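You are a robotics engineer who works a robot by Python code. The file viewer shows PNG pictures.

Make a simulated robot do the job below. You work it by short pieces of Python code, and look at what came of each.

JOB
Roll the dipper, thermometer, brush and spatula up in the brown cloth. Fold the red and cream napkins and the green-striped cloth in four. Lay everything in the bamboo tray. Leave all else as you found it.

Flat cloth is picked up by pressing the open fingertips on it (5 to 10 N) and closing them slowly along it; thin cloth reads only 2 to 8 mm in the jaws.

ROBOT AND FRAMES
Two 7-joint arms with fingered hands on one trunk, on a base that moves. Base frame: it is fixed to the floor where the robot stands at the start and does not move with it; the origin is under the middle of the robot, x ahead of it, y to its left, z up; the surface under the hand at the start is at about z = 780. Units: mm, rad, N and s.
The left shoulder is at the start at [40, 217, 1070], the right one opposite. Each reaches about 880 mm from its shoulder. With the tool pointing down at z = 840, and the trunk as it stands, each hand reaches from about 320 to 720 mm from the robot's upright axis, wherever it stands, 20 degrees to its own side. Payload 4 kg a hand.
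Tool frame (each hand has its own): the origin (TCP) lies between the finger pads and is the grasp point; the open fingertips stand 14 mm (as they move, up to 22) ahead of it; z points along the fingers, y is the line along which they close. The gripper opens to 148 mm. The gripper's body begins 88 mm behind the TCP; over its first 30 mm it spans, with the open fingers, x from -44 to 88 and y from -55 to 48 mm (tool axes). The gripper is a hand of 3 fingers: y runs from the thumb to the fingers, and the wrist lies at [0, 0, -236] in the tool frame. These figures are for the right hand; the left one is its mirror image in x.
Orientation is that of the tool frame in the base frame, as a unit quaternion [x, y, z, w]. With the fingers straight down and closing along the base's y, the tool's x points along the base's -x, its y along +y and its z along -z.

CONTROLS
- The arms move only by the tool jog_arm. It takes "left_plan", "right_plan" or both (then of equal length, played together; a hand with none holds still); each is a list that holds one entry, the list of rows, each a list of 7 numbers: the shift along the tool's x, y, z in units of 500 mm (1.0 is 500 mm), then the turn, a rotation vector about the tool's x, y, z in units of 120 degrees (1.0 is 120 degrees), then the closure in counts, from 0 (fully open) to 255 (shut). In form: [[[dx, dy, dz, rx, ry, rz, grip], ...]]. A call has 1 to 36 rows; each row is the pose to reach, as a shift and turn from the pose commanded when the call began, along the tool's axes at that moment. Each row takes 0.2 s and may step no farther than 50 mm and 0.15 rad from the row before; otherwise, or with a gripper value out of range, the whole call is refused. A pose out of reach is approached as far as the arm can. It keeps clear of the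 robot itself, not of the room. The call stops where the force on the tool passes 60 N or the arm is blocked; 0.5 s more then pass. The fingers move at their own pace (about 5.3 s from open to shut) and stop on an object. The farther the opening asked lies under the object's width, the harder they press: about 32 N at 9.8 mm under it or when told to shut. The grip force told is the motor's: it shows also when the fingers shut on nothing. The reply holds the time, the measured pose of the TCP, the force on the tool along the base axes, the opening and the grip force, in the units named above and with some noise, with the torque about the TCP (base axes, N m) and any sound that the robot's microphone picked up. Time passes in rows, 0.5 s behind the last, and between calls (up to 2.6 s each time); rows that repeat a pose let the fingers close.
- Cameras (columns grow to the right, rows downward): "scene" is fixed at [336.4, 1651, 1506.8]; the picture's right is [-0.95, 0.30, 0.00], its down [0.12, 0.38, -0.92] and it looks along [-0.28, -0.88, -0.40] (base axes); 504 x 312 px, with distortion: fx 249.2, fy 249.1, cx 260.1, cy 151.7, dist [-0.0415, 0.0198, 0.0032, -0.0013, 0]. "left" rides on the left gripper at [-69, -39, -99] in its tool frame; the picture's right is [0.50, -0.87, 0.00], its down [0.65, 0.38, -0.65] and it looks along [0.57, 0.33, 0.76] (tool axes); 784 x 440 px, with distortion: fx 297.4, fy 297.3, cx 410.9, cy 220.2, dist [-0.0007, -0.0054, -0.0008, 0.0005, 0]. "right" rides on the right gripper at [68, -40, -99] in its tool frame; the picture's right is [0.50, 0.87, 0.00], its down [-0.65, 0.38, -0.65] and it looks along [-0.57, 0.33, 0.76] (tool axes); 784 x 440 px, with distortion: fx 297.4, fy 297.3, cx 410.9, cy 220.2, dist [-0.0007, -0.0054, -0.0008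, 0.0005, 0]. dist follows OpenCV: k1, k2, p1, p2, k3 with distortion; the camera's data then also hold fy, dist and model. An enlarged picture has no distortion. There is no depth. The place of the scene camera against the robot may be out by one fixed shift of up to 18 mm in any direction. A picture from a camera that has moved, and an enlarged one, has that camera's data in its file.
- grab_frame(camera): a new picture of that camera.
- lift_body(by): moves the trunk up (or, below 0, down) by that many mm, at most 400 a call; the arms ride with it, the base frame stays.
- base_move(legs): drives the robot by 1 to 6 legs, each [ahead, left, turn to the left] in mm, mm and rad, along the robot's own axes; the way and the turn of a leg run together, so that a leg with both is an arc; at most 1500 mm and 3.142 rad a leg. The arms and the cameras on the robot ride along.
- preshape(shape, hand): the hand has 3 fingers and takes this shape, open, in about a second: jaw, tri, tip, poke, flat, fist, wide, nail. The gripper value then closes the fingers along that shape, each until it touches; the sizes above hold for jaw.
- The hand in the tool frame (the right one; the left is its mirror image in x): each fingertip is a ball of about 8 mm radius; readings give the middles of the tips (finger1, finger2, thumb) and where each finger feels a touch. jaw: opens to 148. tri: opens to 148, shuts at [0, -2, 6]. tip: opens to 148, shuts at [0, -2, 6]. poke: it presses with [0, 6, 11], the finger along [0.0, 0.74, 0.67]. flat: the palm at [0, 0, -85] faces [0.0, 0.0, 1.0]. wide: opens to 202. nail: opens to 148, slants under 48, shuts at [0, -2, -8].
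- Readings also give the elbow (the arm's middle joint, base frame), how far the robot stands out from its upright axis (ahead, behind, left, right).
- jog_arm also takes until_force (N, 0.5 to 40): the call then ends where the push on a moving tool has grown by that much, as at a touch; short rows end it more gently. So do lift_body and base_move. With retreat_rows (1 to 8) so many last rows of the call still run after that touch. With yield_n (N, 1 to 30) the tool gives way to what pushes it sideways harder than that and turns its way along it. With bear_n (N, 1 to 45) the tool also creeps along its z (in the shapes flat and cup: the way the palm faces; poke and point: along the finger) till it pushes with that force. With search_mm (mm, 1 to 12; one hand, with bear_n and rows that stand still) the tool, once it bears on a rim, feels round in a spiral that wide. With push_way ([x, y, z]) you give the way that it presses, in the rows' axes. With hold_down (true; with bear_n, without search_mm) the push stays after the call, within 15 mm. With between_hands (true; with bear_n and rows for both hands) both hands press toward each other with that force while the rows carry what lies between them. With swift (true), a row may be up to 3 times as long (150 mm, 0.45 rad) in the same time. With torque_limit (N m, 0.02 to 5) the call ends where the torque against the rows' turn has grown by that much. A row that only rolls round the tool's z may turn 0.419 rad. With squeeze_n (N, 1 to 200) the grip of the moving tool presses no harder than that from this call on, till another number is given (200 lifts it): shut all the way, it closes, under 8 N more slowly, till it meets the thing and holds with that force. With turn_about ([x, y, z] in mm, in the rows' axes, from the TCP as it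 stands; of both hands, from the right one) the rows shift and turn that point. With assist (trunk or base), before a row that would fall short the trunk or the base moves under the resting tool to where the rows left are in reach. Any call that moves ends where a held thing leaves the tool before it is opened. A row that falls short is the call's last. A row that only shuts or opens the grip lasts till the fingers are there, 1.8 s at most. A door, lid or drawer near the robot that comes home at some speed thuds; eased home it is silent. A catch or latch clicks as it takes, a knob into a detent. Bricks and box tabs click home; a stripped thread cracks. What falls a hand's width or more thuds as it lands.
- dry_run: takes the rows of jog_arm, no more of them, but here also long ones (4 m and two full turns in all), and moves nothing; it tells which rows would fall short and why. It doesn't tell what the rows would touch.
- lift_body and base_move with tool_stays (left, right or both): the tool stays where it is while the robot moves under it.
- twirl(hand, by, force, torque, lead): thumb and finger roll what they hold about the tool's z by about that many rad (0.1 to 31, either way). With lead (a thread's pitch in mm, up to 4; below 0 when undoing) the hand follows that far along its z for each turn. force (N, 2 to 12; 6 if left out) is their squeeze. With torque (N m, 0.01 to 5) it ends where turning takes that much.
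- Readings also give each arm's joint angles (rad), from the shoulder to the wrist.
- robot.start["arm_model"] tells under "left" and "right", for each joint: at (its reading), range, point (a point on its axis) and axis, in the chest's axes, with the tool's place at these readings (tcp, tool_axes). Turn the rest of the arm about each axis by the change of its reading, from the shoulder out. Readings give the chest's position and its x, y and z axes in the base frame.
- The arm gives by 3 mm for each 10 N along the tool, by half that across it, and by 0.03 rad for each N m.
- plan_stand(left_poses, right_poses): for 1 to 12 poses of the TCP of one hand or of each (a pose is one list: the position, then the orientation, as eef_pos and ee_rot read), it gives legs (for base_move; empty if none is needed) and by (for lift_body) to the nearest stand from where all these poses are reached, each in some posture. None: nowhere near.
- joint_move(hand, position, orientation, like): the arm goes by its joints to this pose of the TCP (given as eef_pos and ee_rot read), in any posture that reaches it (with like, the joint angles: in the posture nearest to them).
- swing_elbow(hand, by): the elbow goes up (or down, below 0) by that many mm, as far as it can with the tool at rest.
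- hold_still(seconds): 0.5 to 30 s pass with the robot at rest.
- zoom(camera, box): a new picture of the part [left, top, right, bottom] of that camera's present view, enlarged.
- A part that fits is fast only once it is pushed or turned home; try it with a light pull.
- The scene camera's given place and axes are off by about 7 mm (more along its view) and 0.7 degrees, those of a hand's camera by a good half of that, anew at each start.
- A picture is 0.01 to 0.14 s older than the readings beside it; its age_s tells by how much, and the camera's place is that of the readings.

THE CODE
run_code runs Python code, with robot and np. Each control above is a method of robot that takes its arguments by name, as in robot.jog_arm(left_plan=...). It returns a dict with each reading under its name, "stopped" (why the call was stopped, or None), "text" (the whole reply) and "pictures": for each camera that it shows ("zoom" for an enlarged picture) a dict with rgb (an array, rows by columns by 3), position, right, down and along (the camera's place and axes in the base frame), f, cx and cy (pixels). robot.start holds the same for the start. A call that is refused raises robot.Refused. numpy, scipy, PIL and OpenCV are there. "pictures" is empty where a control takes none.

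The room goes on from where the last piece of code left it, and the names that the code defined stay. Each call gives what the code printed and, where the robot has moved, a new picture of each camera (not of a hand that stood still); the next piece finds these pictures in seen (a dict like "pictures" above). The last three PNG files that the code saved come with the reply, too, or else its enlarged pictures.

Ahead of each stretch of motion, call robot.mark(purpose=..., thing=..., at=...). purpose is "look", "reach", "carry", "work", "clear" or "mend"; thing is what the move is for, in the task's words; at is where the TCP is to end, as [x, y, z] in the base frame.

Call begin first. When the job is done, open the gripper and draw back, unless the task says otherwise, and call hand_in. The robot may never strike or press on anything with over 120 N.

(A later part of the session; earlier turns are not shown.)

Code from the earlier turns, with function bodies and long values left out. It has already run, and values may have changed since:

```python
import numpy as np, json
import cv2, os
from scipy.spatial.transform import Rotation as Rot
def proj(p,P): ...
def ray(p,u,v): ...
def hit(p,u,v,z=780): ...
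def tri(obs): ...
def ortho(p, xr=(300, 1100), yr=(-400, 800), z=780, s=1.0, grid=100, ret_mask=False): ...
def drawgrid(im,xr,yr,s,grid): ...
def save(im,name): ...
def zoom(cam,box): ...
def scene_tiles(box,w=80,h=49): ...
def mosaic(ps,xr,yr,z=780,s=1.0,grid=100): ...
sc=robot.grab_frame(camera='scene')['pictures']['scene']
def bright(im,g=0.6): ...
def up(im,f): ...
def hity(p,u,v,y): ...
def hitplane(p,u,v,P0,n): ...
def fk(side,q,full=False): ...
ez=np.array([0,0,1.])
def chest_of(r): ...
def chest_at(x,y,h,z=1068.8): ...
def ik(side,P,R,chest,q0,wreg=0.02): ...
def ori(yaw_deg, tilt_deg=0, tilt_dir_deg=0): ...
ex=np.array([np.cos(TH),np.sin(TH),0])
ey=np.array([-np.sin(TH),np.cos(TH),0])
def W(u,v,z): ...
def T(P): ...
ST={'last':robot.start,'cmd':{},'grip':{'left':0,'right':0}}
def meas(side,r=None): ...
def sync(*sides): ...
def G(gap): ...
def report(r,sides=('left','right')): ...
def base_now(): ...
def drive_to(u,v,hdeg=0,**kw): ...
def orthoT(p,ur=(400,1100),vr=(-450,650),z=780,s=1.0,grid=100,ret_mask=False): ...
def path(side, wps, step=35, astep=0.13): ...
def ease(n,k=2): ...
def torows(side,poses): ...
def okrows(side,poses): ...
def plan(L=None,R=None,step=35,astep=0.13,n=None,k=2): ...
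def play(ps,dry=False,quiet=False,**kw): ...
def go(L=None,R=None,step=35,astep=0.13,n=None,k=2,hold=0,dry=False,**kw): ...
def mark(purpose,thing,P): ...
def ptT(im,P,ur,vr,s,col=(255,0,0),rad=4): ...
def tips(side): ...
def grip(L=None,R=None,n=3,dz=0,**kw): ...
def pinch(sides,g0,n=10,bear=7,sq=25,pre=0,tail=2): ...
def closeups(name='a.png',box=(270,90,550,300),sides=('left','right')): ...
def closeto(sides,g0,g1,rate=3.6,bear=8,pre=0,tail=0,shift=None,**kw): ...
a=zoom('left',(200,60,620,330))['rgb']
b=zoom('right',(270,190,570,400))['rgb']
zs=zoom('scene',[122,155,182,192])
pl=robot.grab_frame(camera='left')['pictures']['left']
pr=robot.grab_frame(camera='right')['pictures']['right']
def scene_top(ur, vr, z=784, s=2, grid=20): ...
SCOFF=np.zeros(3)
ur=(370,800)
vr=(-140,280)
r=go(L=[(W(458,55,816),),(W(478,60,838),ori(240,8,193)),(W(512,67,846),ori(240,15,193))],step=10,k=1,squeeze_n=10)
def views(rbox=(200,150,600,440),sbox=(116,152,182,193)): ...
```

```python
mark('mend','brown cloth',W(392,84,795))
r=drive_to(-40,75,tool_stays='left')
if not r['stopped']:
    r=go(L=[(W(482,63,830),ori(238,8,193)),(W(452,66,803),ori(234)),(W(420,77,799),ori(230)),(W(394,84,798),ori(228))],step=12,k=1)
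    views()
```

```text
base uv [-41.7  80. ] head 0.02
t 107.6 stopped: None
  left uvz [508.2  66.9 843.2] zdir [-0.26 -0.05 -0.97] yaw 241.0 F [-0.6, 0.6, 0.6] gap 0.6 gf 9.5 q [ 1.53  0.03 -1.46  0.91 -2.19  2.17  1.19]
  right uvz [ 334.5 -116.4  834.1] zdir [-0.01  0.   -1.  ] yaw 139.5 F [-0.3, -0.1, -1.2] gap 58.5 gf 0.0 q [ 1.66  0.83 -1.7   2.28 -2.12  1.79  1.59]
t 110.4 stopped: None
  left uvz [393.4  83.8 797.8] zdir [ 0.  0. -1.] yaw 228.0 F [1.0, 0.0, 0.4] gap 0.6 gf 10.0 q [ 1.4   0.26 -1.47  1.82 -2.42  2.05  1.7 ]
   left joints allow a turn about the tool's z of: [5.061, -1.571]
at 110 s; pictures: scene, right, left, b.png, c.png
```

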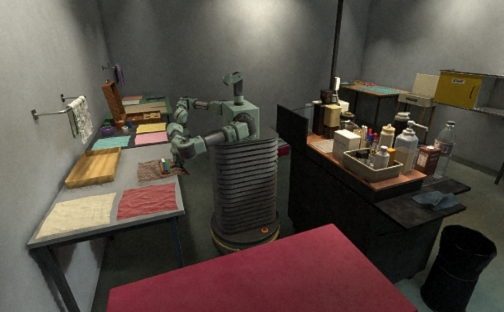

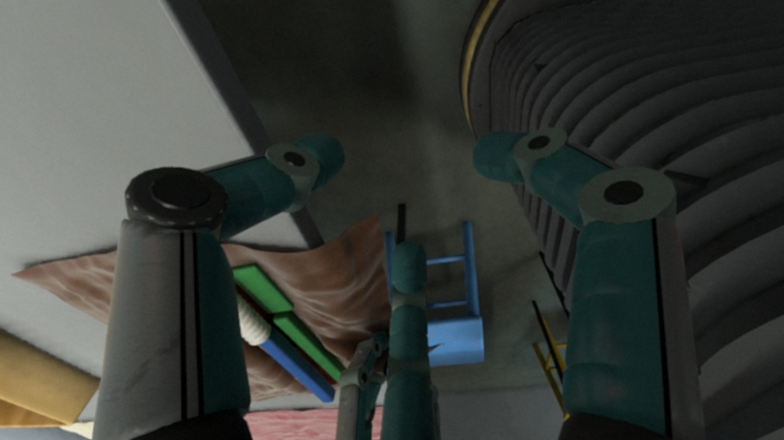

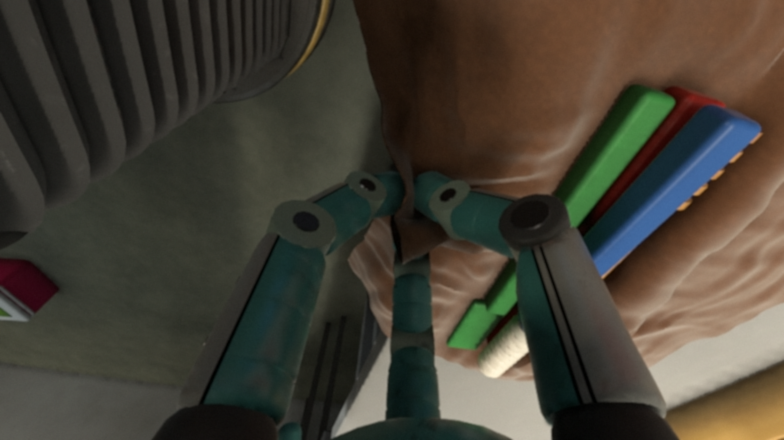

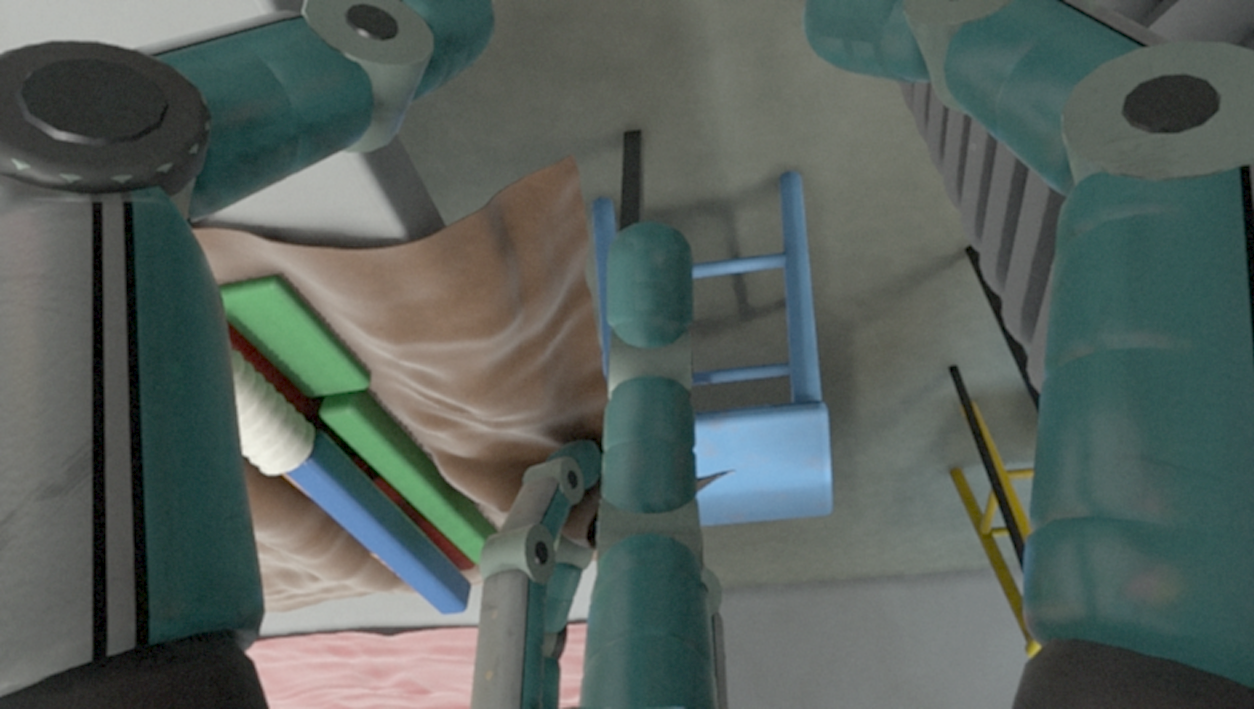

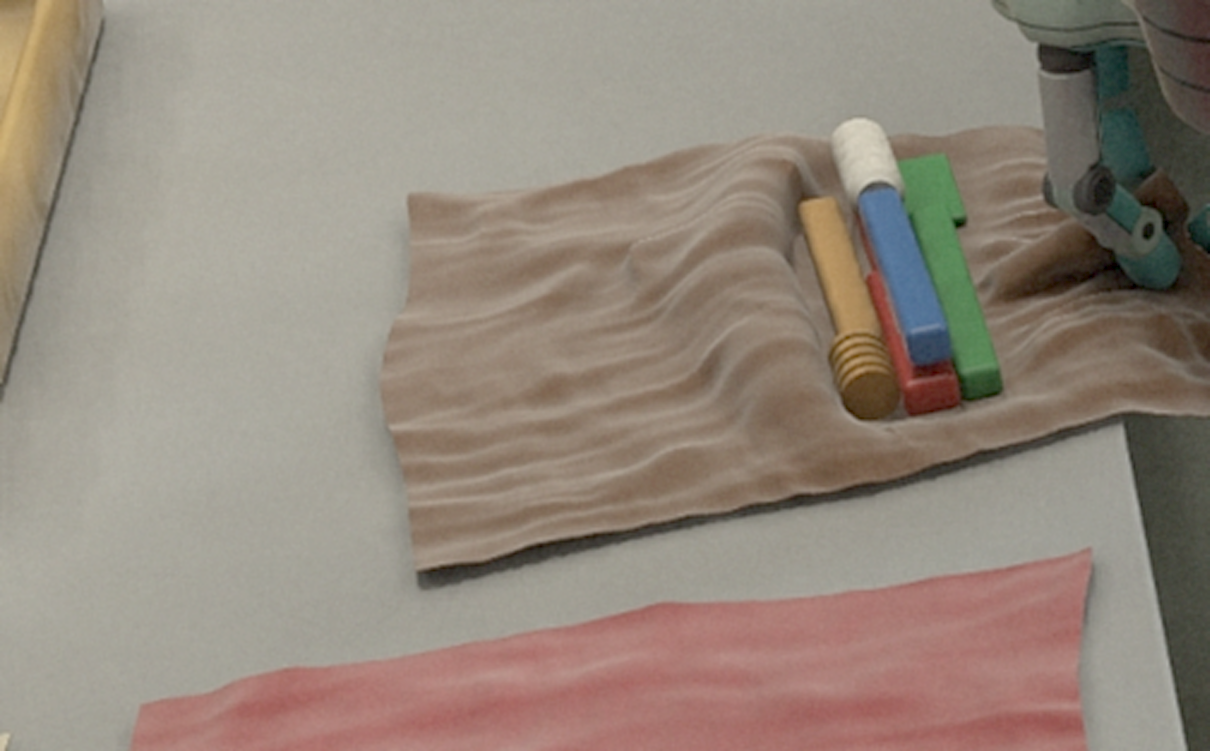

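```python
mark('clear','brown cloth',W(345,150,850))
r=grip(L=G(60),n=2,quiet=True)
r=go(L=[(W(385,88,835),None,G(72)),(W(345,150,850),ori(205,12),G(84))],step=22,k=1)
def top3(ur,vr,z=785,s=1.5,name='a.png',grid=50):
    pl=robot.grab_frame(camera='left')['pictures']['left'];pr=robot.grab_frame(camera='right')['pictures']['right']
    save(bright(np.hstack([orthoT(pl,ur,vr,z=z,s=s,grid=grid),orthoT(pr,ur,vr,z=z,s=s,grid=grid),scene_top(ur,vr,z,s,grid)]),0.75),name)
    return pl,pr
SCOFF=W(-10,-14,0)
pl,pr=top3((330,720),(-120,280))
views(sbox=(125,150,195,193))
```

```text
t 113.5 stopped: None
  left uvz [344.3 150.1 850. ] zdir [ 0.21 -0.   -0.98] yaw 205.4 F [0.6, -0.4, 0.0] gap 84.0 gf 0.0 q [ 1.55  0.44 -1.51  2.3  -2.45  2.06  1.58]
   left joints allow a turn about the tool's z of: [5.236, -1.745]
at 113 s; pictures: scene, left, a.png, b.png, c.png
```

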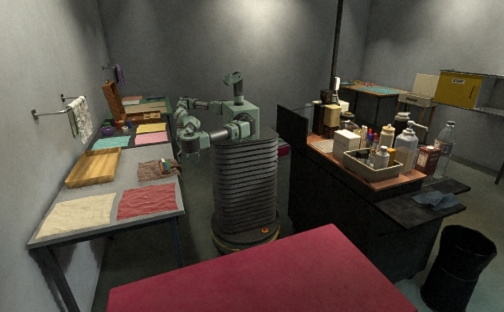

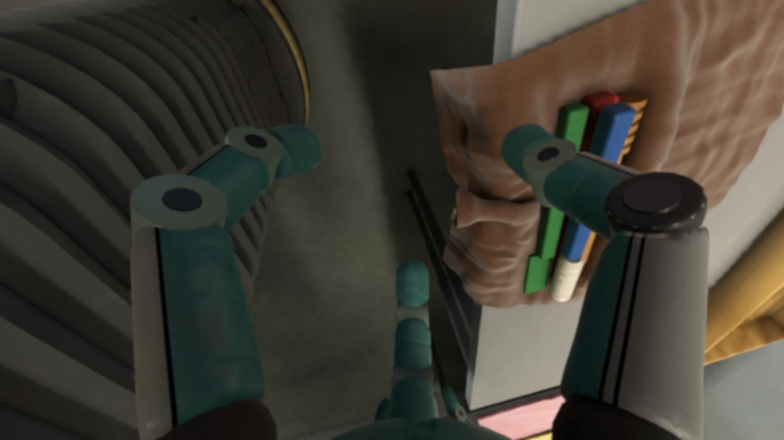

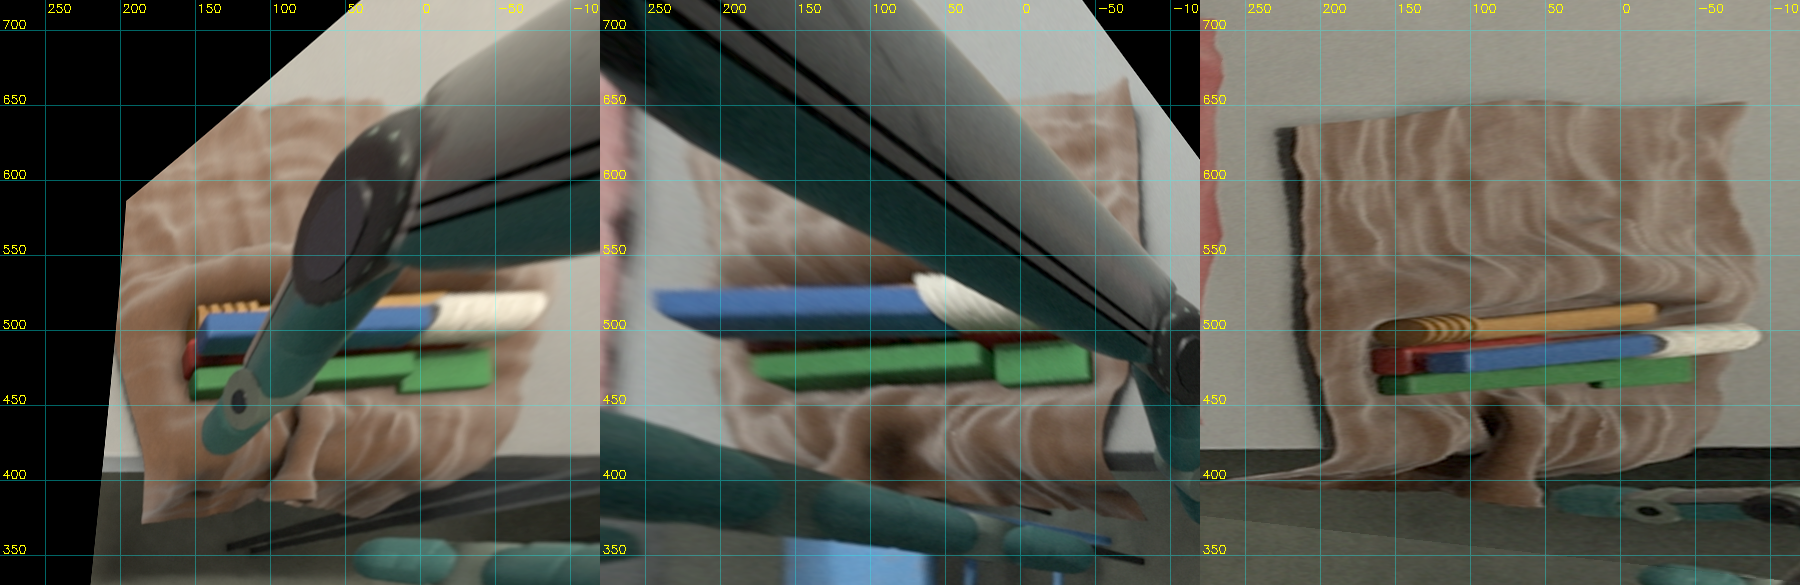

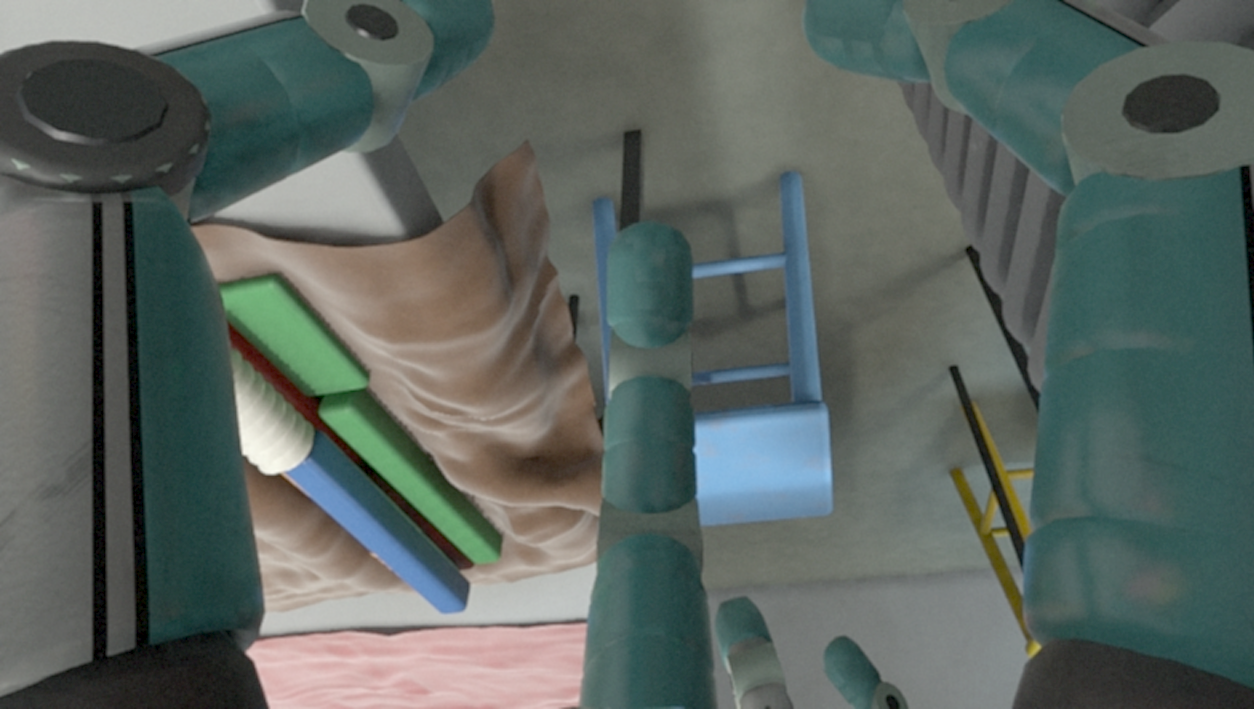

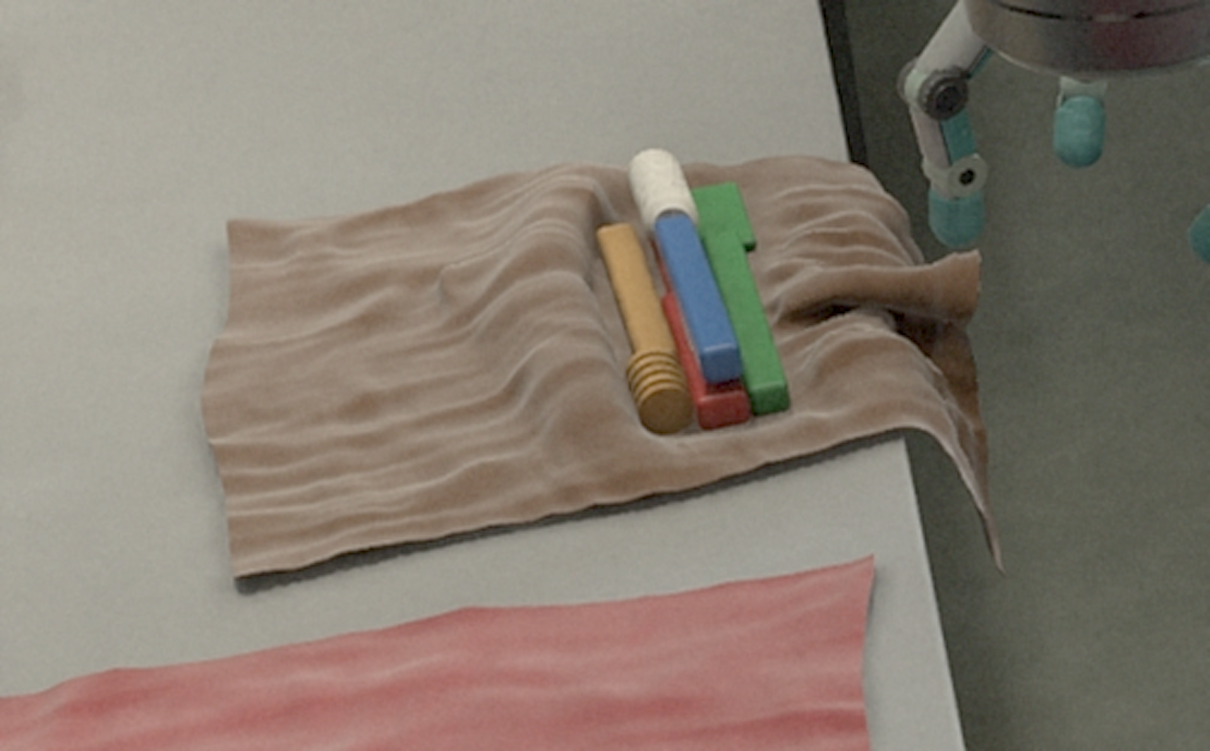

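```python
def zs_(box):
    p=dict(zoom('scene',box)); p['position']=p['position']+SCOFF; return p
zs=zs_([160,155,195,190]); 
zl=zoom('left',[380,30,620,350]); zr=zoom('right',[240,170,460,390])
def withgrid(im,step=50):
    im=im.copy(); ov=im.copy()
    for x in range(0,im.shape[1],step): cv2.line(ov,(x,0),(x,im.shape[0]),(0,255,255),1)
    for y in range(0,im.shape[0],step): cv2.line(ov,(0,y),(im.shape[1],y),(0,255,255),1)
    im=cv2.addWeighted(ov,0.15,im,0.85,0)
    for x in range(0,im.shape[1],step*2): cv2.putText(im,str(x),(x+2,12),0,0.4,(255,255,0),1)
    for y in range(0,im.shape[0],step*2): cv2.putText(im,str(y),(2,y+12),0,0.4,(255,255,0),1)
    return im
for p,nm,f in((zs,'a.png',3),(zl,'b.png',2),(zr,'c.png',2)):
    im=bright(up(p['rgb'],f))
    for s in('left','right'):
        for t in tips(s):
            uv=proj(p,t)*f
            if np.all(np.isfinite(uv)) and abs(uv).max()<5000: cv2.circle(im,(int(uv[0]),int(uv[1])),4,(255,0,0),-1)
    save(withgrid(im),nm)
```

```text
at 113 s; pictures: a.png, b.png, c.png
```

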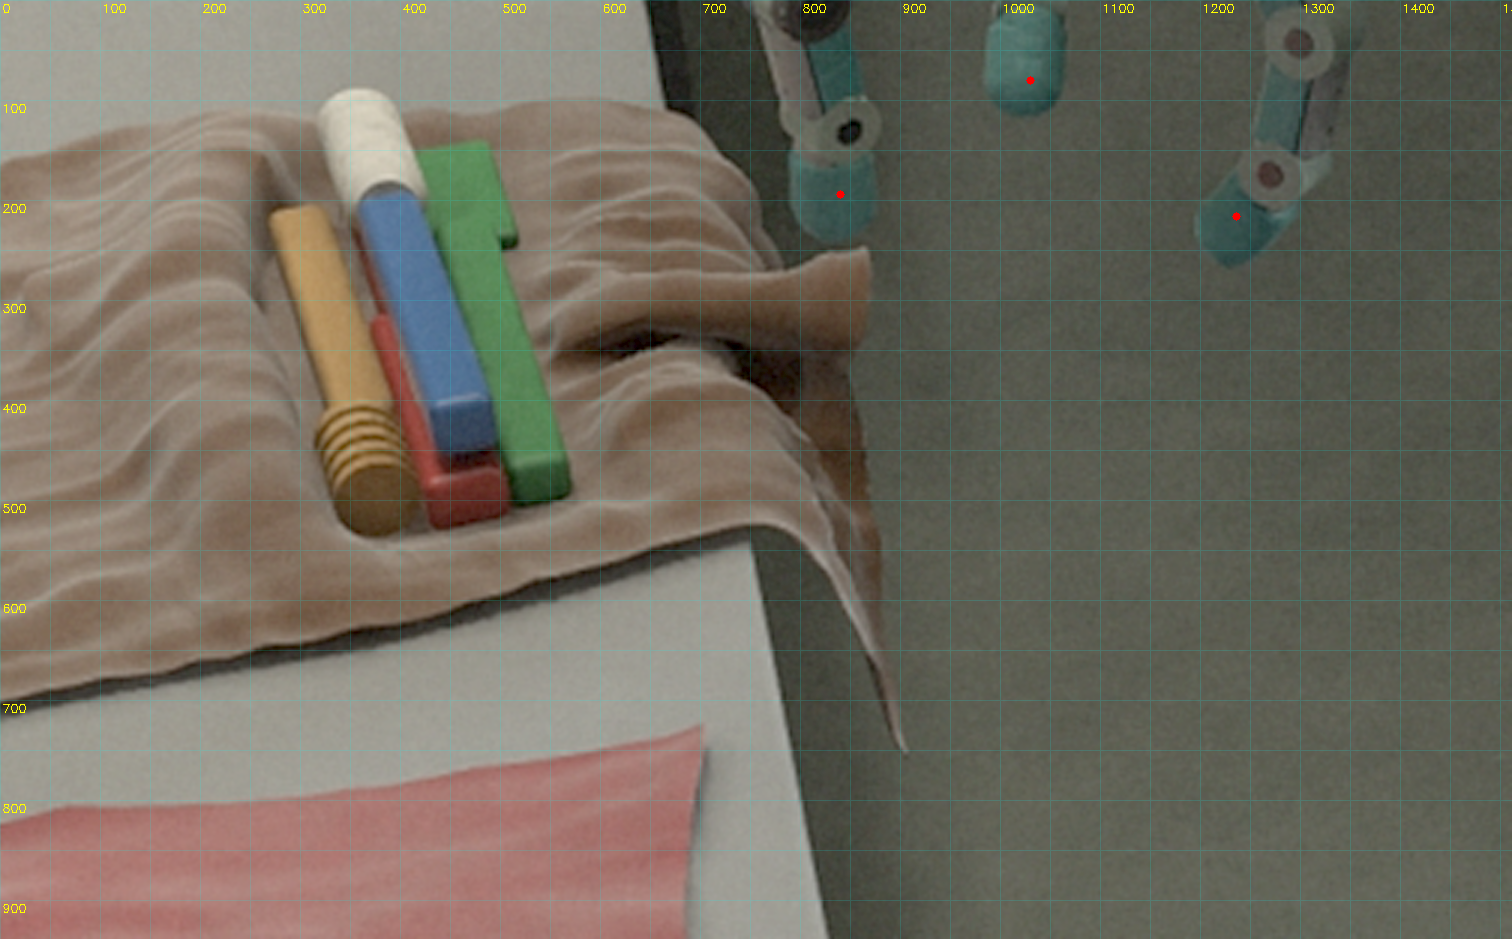

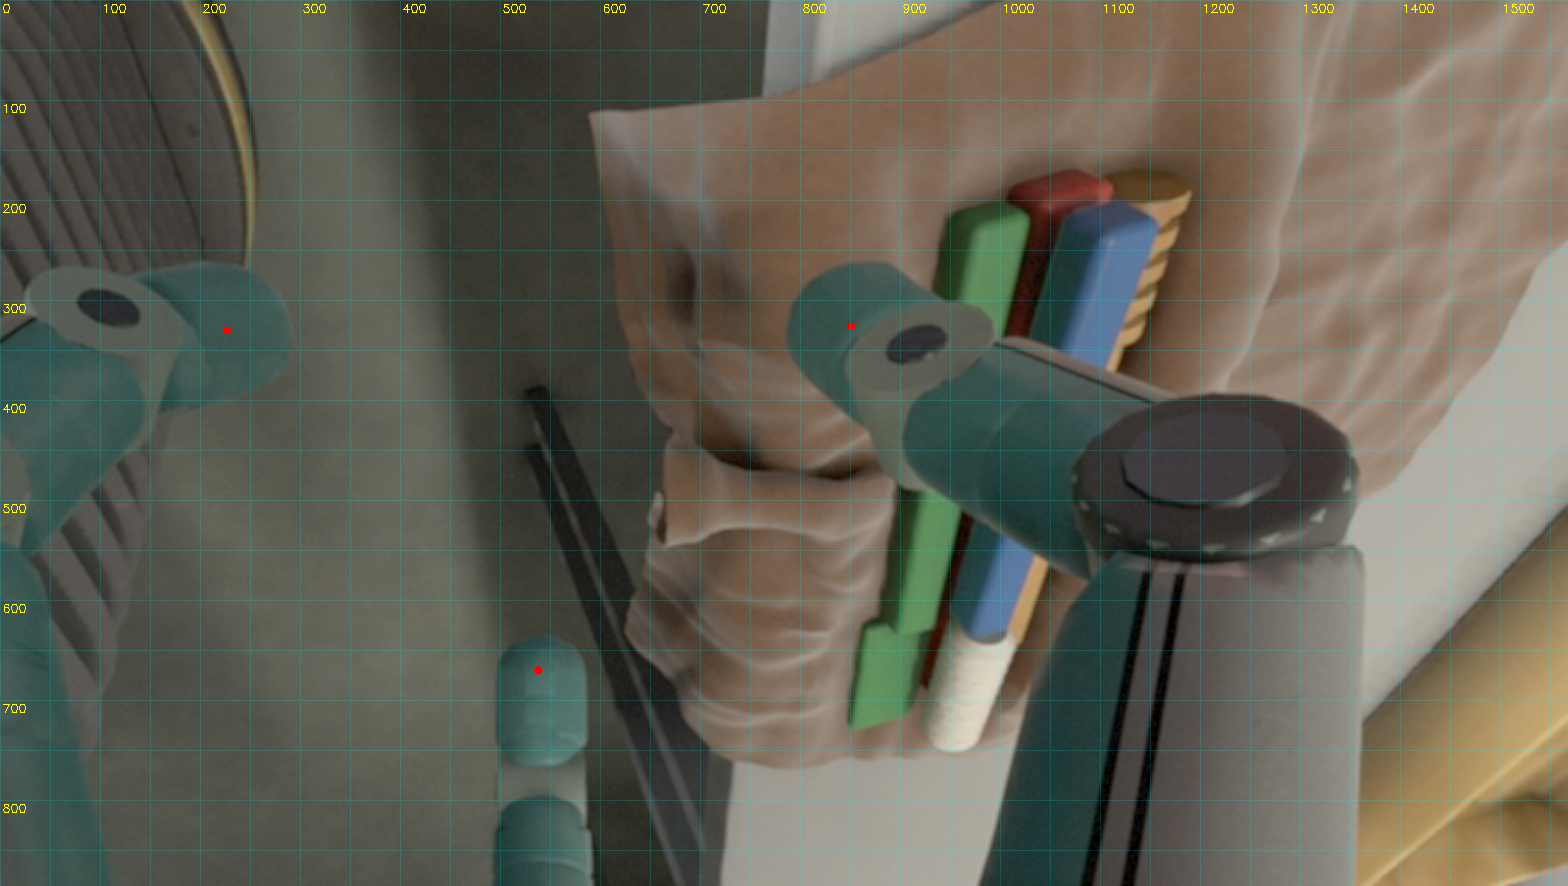

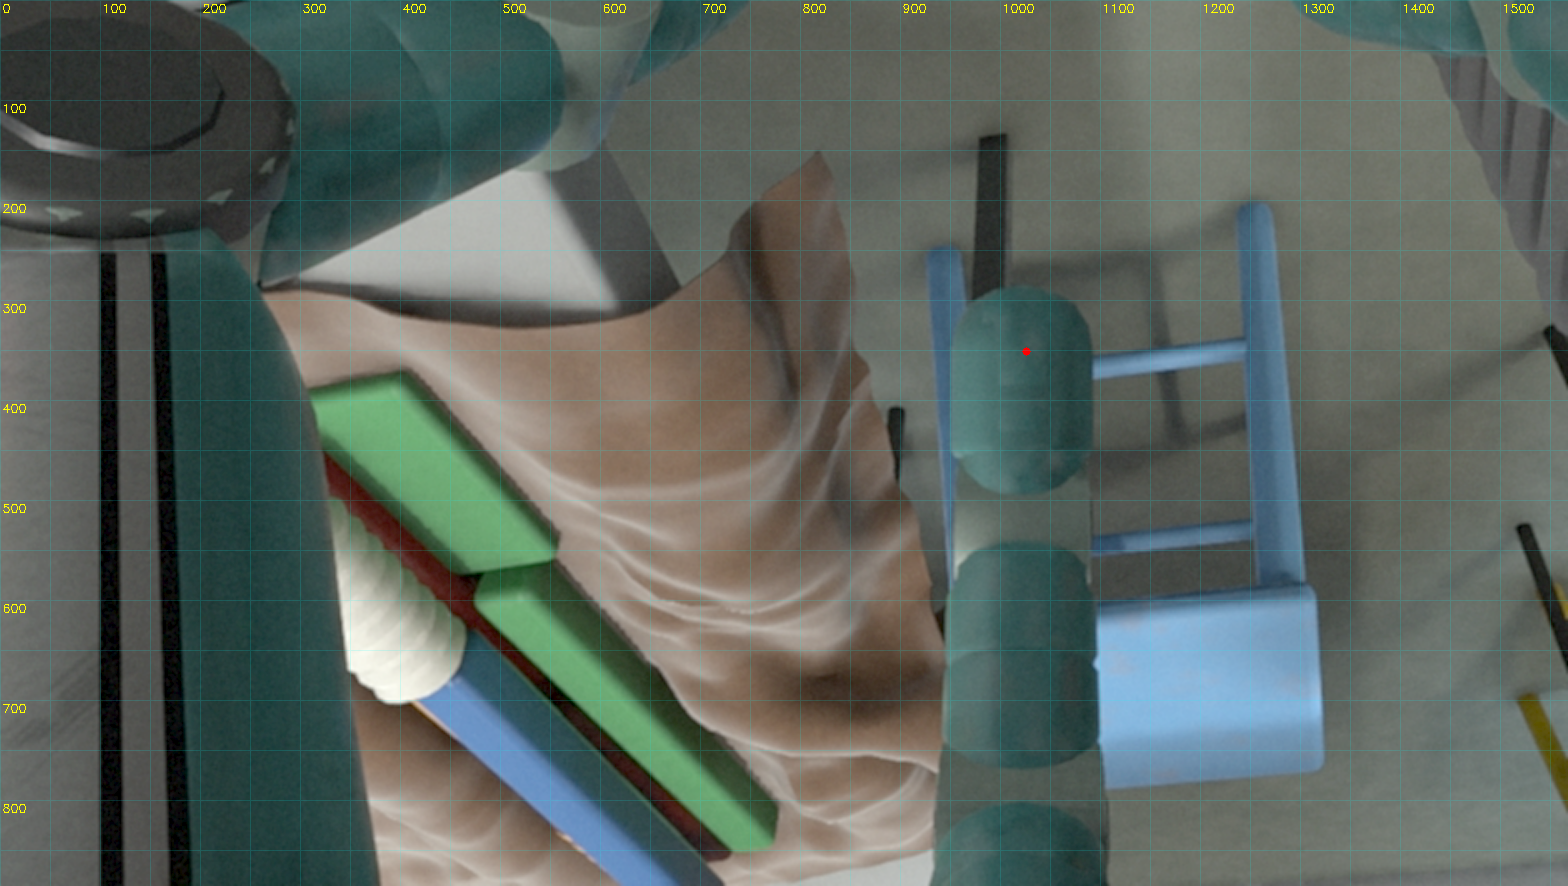

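```python
X,e=tri([(zs,907/3,752/3),(zl,590/2,113/2)]);print('left corner',T(X),e)
X,e=tri([(zs,868/3,248/3),(zl,668/2,545/2)]);print('pleat top',T(X),e)
X,e=tri([(zs,535/3,455/3),(zl,990/2,210/2)]);print('spatula end',T(X),e)
X,e=tri([(zs,462/3,397/3),(zl,1120/2,215/2)]);print('brush end',T(X),e)
def hitv(p,u,v,vv): return hitplane(p,u,v,W(0,vv,0),ey)
def hitu(p,u,v,uu): return hitplane(p,u,v,W(uu,0,0),ex)
print('left side edge',[T(hitv(zs,a/3,b/3,v_)).round(0) for a,b,v_ in[(750,523,195),(810,560,192),(860,640,188)]])
for uu in (385,395,405): print(uu,'right corner',T(hitu(zr,820/2,152/2,uu)),[T(hitu(zr,a/2,b/2,uu)).round(0) for a,b in [(855,300),(890,450),(935,600)]], 'left edge',[T(hitu(zl,a/2,b/2,uu)).round(0) for a,b in [(615,290),(640,385),(670,430)]])
print('table face',T(hit(zr,617/2,307/2)),T(hitu(zr,680/2,285/2,421)))
```

```text
left corner [392.08 164.21 704.93] [np.float64(0.5264780950567275), np.float64(0.5264780950566447)]
pleat top [382.98  84.82 799.72] [np.float64(0.5357416118723953), np.float64(0.5357416118722925)]
spatula end [461.75 153.65 790.79] [np.float64(2.3654610189073146), np.float64(2.365461018907503)]
brush end [475.53 157.11 810.22] [np.float64(1.802794024959409), np.float64(1.802794024959214)]
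left side edge [array([420., 195., 787.]), array([409., 192., 774.]), array([400., 188., 749.])]
385 right corner [385.   -59.7  752.21] [array([385., -31., 764.]), array([385.,   1., 778.]), array([385.,  44., 788.])] left edge [array([385., 132., 750.]), array([385., 116., 772.]), array([385., 117., 795.])]
395 right corner [395.   -39.11 724.54] [array([395.,  -6., 738.]), array([395.,  31., 754.]), array([395.,  81., 766.])] left edge [array([395., 114., 714.]), array([395.,  95., 739.]), array([395.,  96., 767.])]
405 right corner [405.   -18.52 696.87] [array([405.,  19., 713.]), array([405.,  61., 730.]), array([405., 117., 743.])] left edge [array([405.,  97., 677.]), array([405.,  74., 707.]), array([405.,  76., 739.])]
table face [422.44 -52.23 780.  ] [421.   -36.73 759.32]
at 113 s; pictures: none, as the robot has not moved
```

```python
mark('mend','brown cloth',W(634,70,795))
Rw=[(W(420,-80,865),ori(150),G(62)),(W(560,45,850),ori(174),G(70)),(W(591,70,812),ori(180),G(70)),(W(592,70,799),)]
d=go(R=Rw+[(W(636,70,795),ori(178))],dry=True)
if 'every row' in d['text']:
    r=go(R=Rw,step=30)
    P,Rm=ST['cmd']['right']
    ps=[(P,Rm,G(70))]*3+[(P+W(42*t,0,0),Rot.from_rotvec(ez*np.radians(-2.5*t)).as_matrix()@Rm,G(70)) for t in ease(8,1)]
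    r=play({'right':ps},bear_n=5)
    zs=zs_([145,155,195,190]); zl=zoom('left',[380,30,680,350])
    save(withgrid(bright(up(zs['rgb'],3))),'a.png'); save(withgrid(bright(up(zl['rgb'],2))),'b.png')
```

```text
DRY 14 right hand would fall short: row 13, 14 (row 13: the arm is stretched; short by 10.0 mm and 0.0 rad; no clear posture reaches the last pose from here; it does with the base 100.0 mm ahead and 0.0 to the left; it does with the tool turned by [0.017, -0.524, 0.0] rad about the base axes; with assist the robot looks for a place from which the rows are in reach)
right fingertips at the last pose, as now bent (base frame): [[611.0, 81.0, 790.0], [609.0, 147.0, 790.0], [667.0, 116.0, 790.0]]
at 113 s; pictures: scene
```

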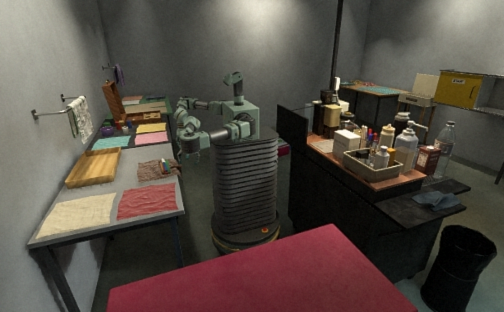

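```python
mark('mend','brown cloth',W(630,72,802))
Rw=[(W(420,-80,868),ori(150,5),G(62)),(W(555,45,856),ori(174,16),G(70)),(W(587,72,820),ori(180,20),G(70)),(W(588,72,806),)]
d=go(R=Rw+[(W(632,72,801),ori(178,20))],dry=True)
if 'every row' in d['text']:
    r=go(R=Rw,step=30)
    P,Rm=ST['cmd']['right']
    ps=[(P,Rm,G(70))]*3+[(P+W(41*t,0,0),Rot.from_rotvec(ez*np.radians(-2.5*t)).as_matrix()@Rm,G(70)) for t in ease(8,1)]
    r=play({'right':ps},bear_n=5,push_way=[float(x) for x in Rm.T@(-ez)])
    zs=zs_([145,155,195,190]); zl=zoom('left',[380,30,680,350])
    save(withgrid(bright(up(zs['rgb'],3))),'a.png'); save(withgrid(bright(up(zl['rgb'],2))),'b.png')
```

```text
DRY 14 every row is in reach
right fingertips at the last pose, as now bent (base frame): [[610.0, 83.0, 789.0], [608.0, 149.0, 790.0], [663.0, 118.0, 809.0]]
t 117.4 stopped: None
  right uvz [587.8  72.1 806.8] zdir [ 0.34  0.   -0.94] yaw 179.9 F [-0.5, -0.5, 0.6] gap 69.7 gf 0.0 q [ 1.61  0.16 -1.79  1.32 -2.24  1.48  0.81]
   right joints allow a turn about the tool's z of: [2.443, -3.84]
t 120.2 stopped: None
  right uvz [627.1  72.2 803.5] zdir [ 0.34 -0.02 -0.94] yaw 177.7 F [-2.7, -0.2, 4.9] gap 70.0 gf 0.1 q [ 1.58  0.07 -1.78  1.06 -2.19  1.45  0.68]
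   right_touch: [[35.6, 25.8, 15.1], [-35.8, 24.6, 16.6], -] | right joints allow a turn about the tool's z of: [2.618, -3.665]
at 120 s; pictures: scene, right, a.png, b.png
```

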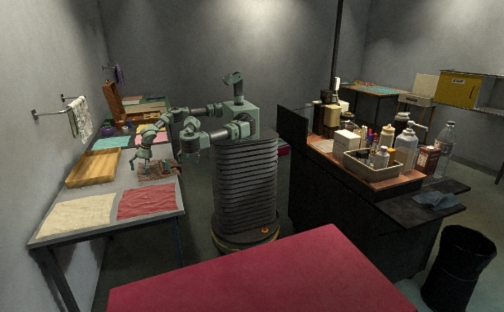

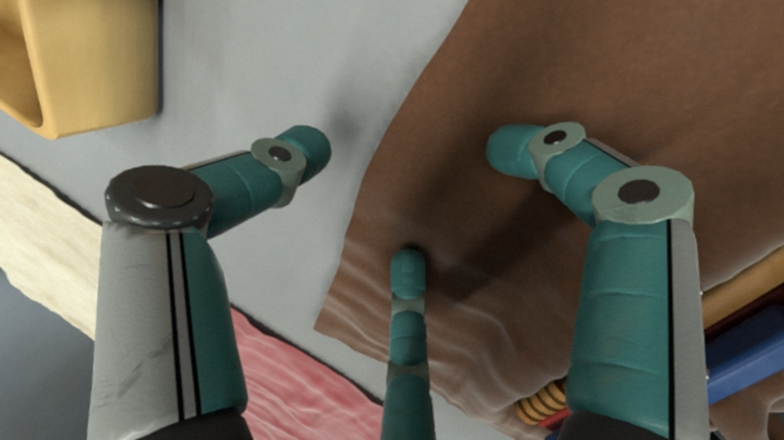

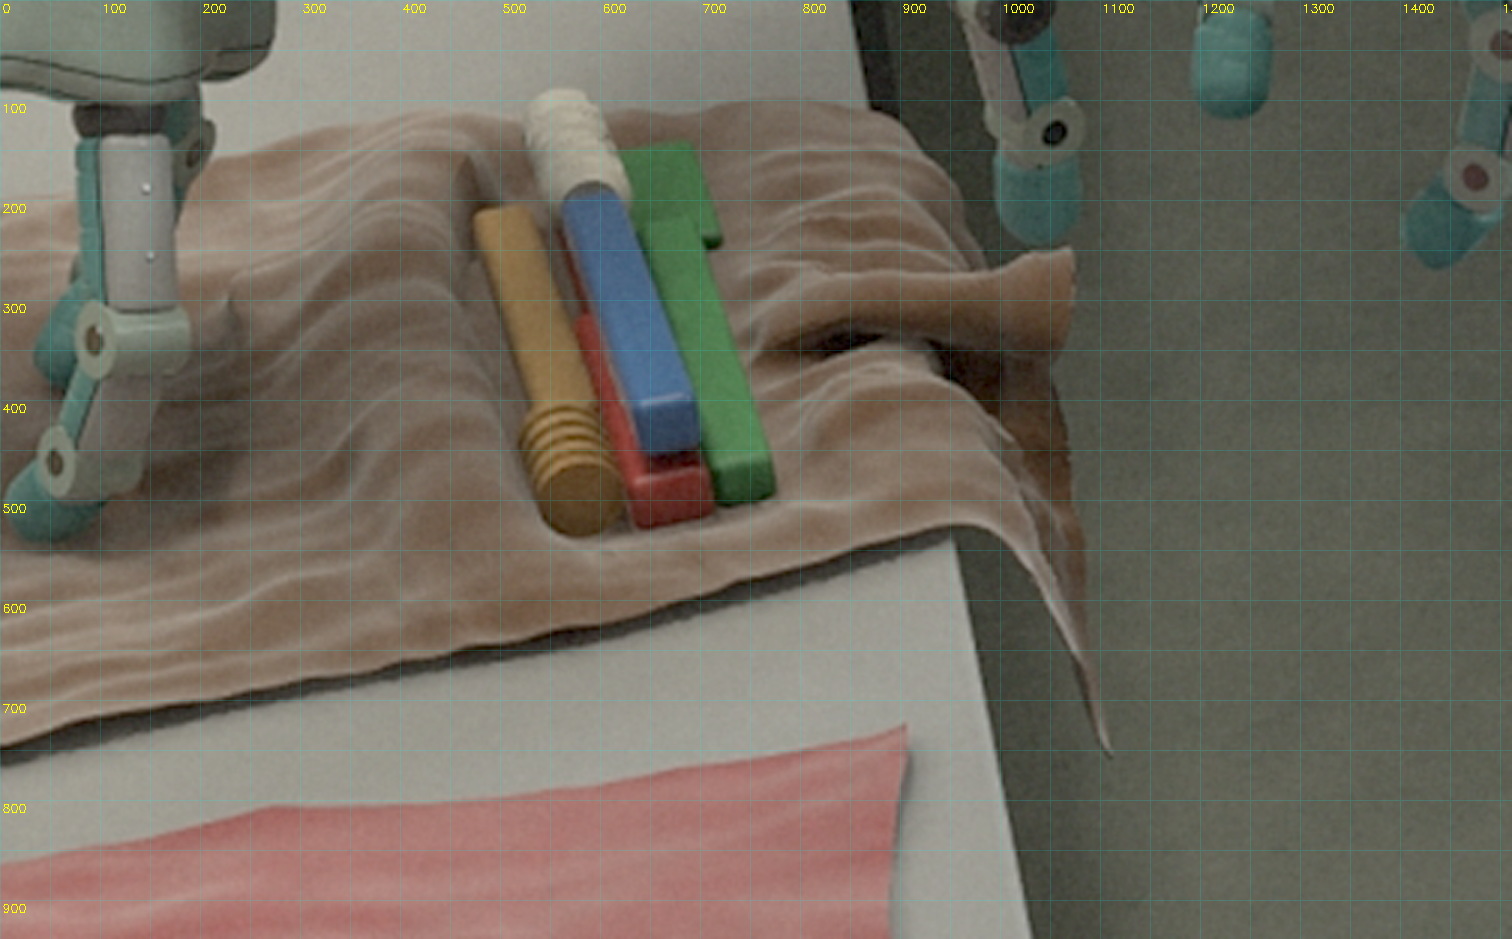

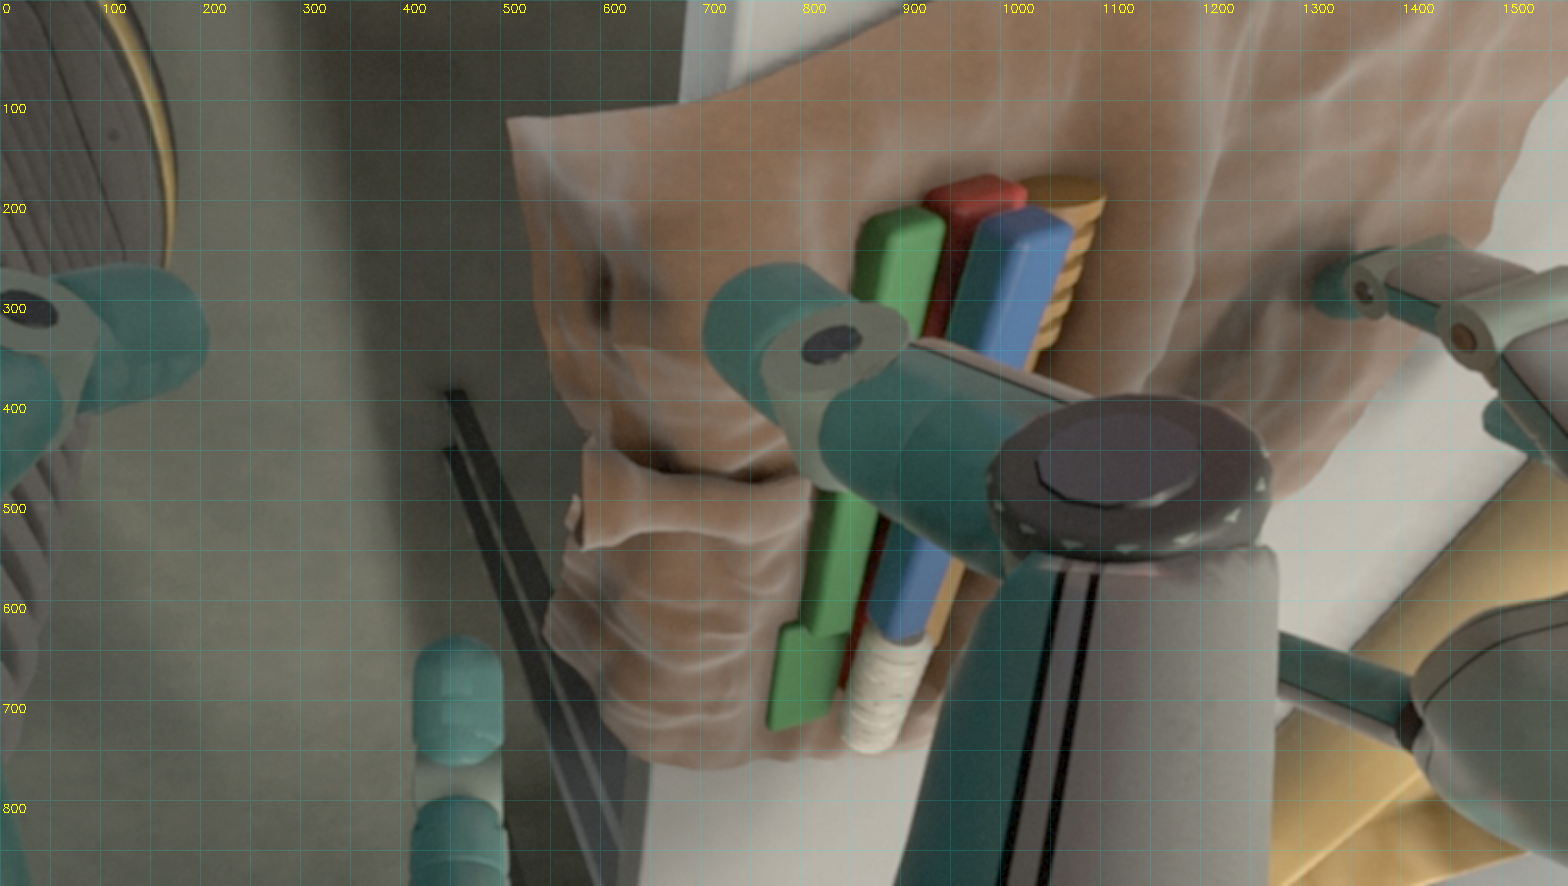

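```python
pr=robot.grab_frame(camera='right')['pictures']['right']
a=orthoT(pr,(480,720),(-60,260),z=784,s=3,grid=20)
for t in tips('right'): ptT(a,t,(480,720),(-60,260),3,rad=24)
save(bright(a),'a.png'); print([T(t) for t in tips('right')], ST['last']['right_ft_torque'])
save(bright(up(zoom('right',[330,90,600,330])['rgb'],1.8)),'b.png')
save(bright(up(zoom('left',[560,100,700,200])['rgb'],1.6)),'c.png')
```

```text
[array([607.06,  35.25, 791.21]), array([611.54, 110.93, 790.47]), array([668.56,  70.62, 813.1 ])] [0.08, -0.03, 0.02]
at 120 s; pictures: a.png, b.png, c.png
```

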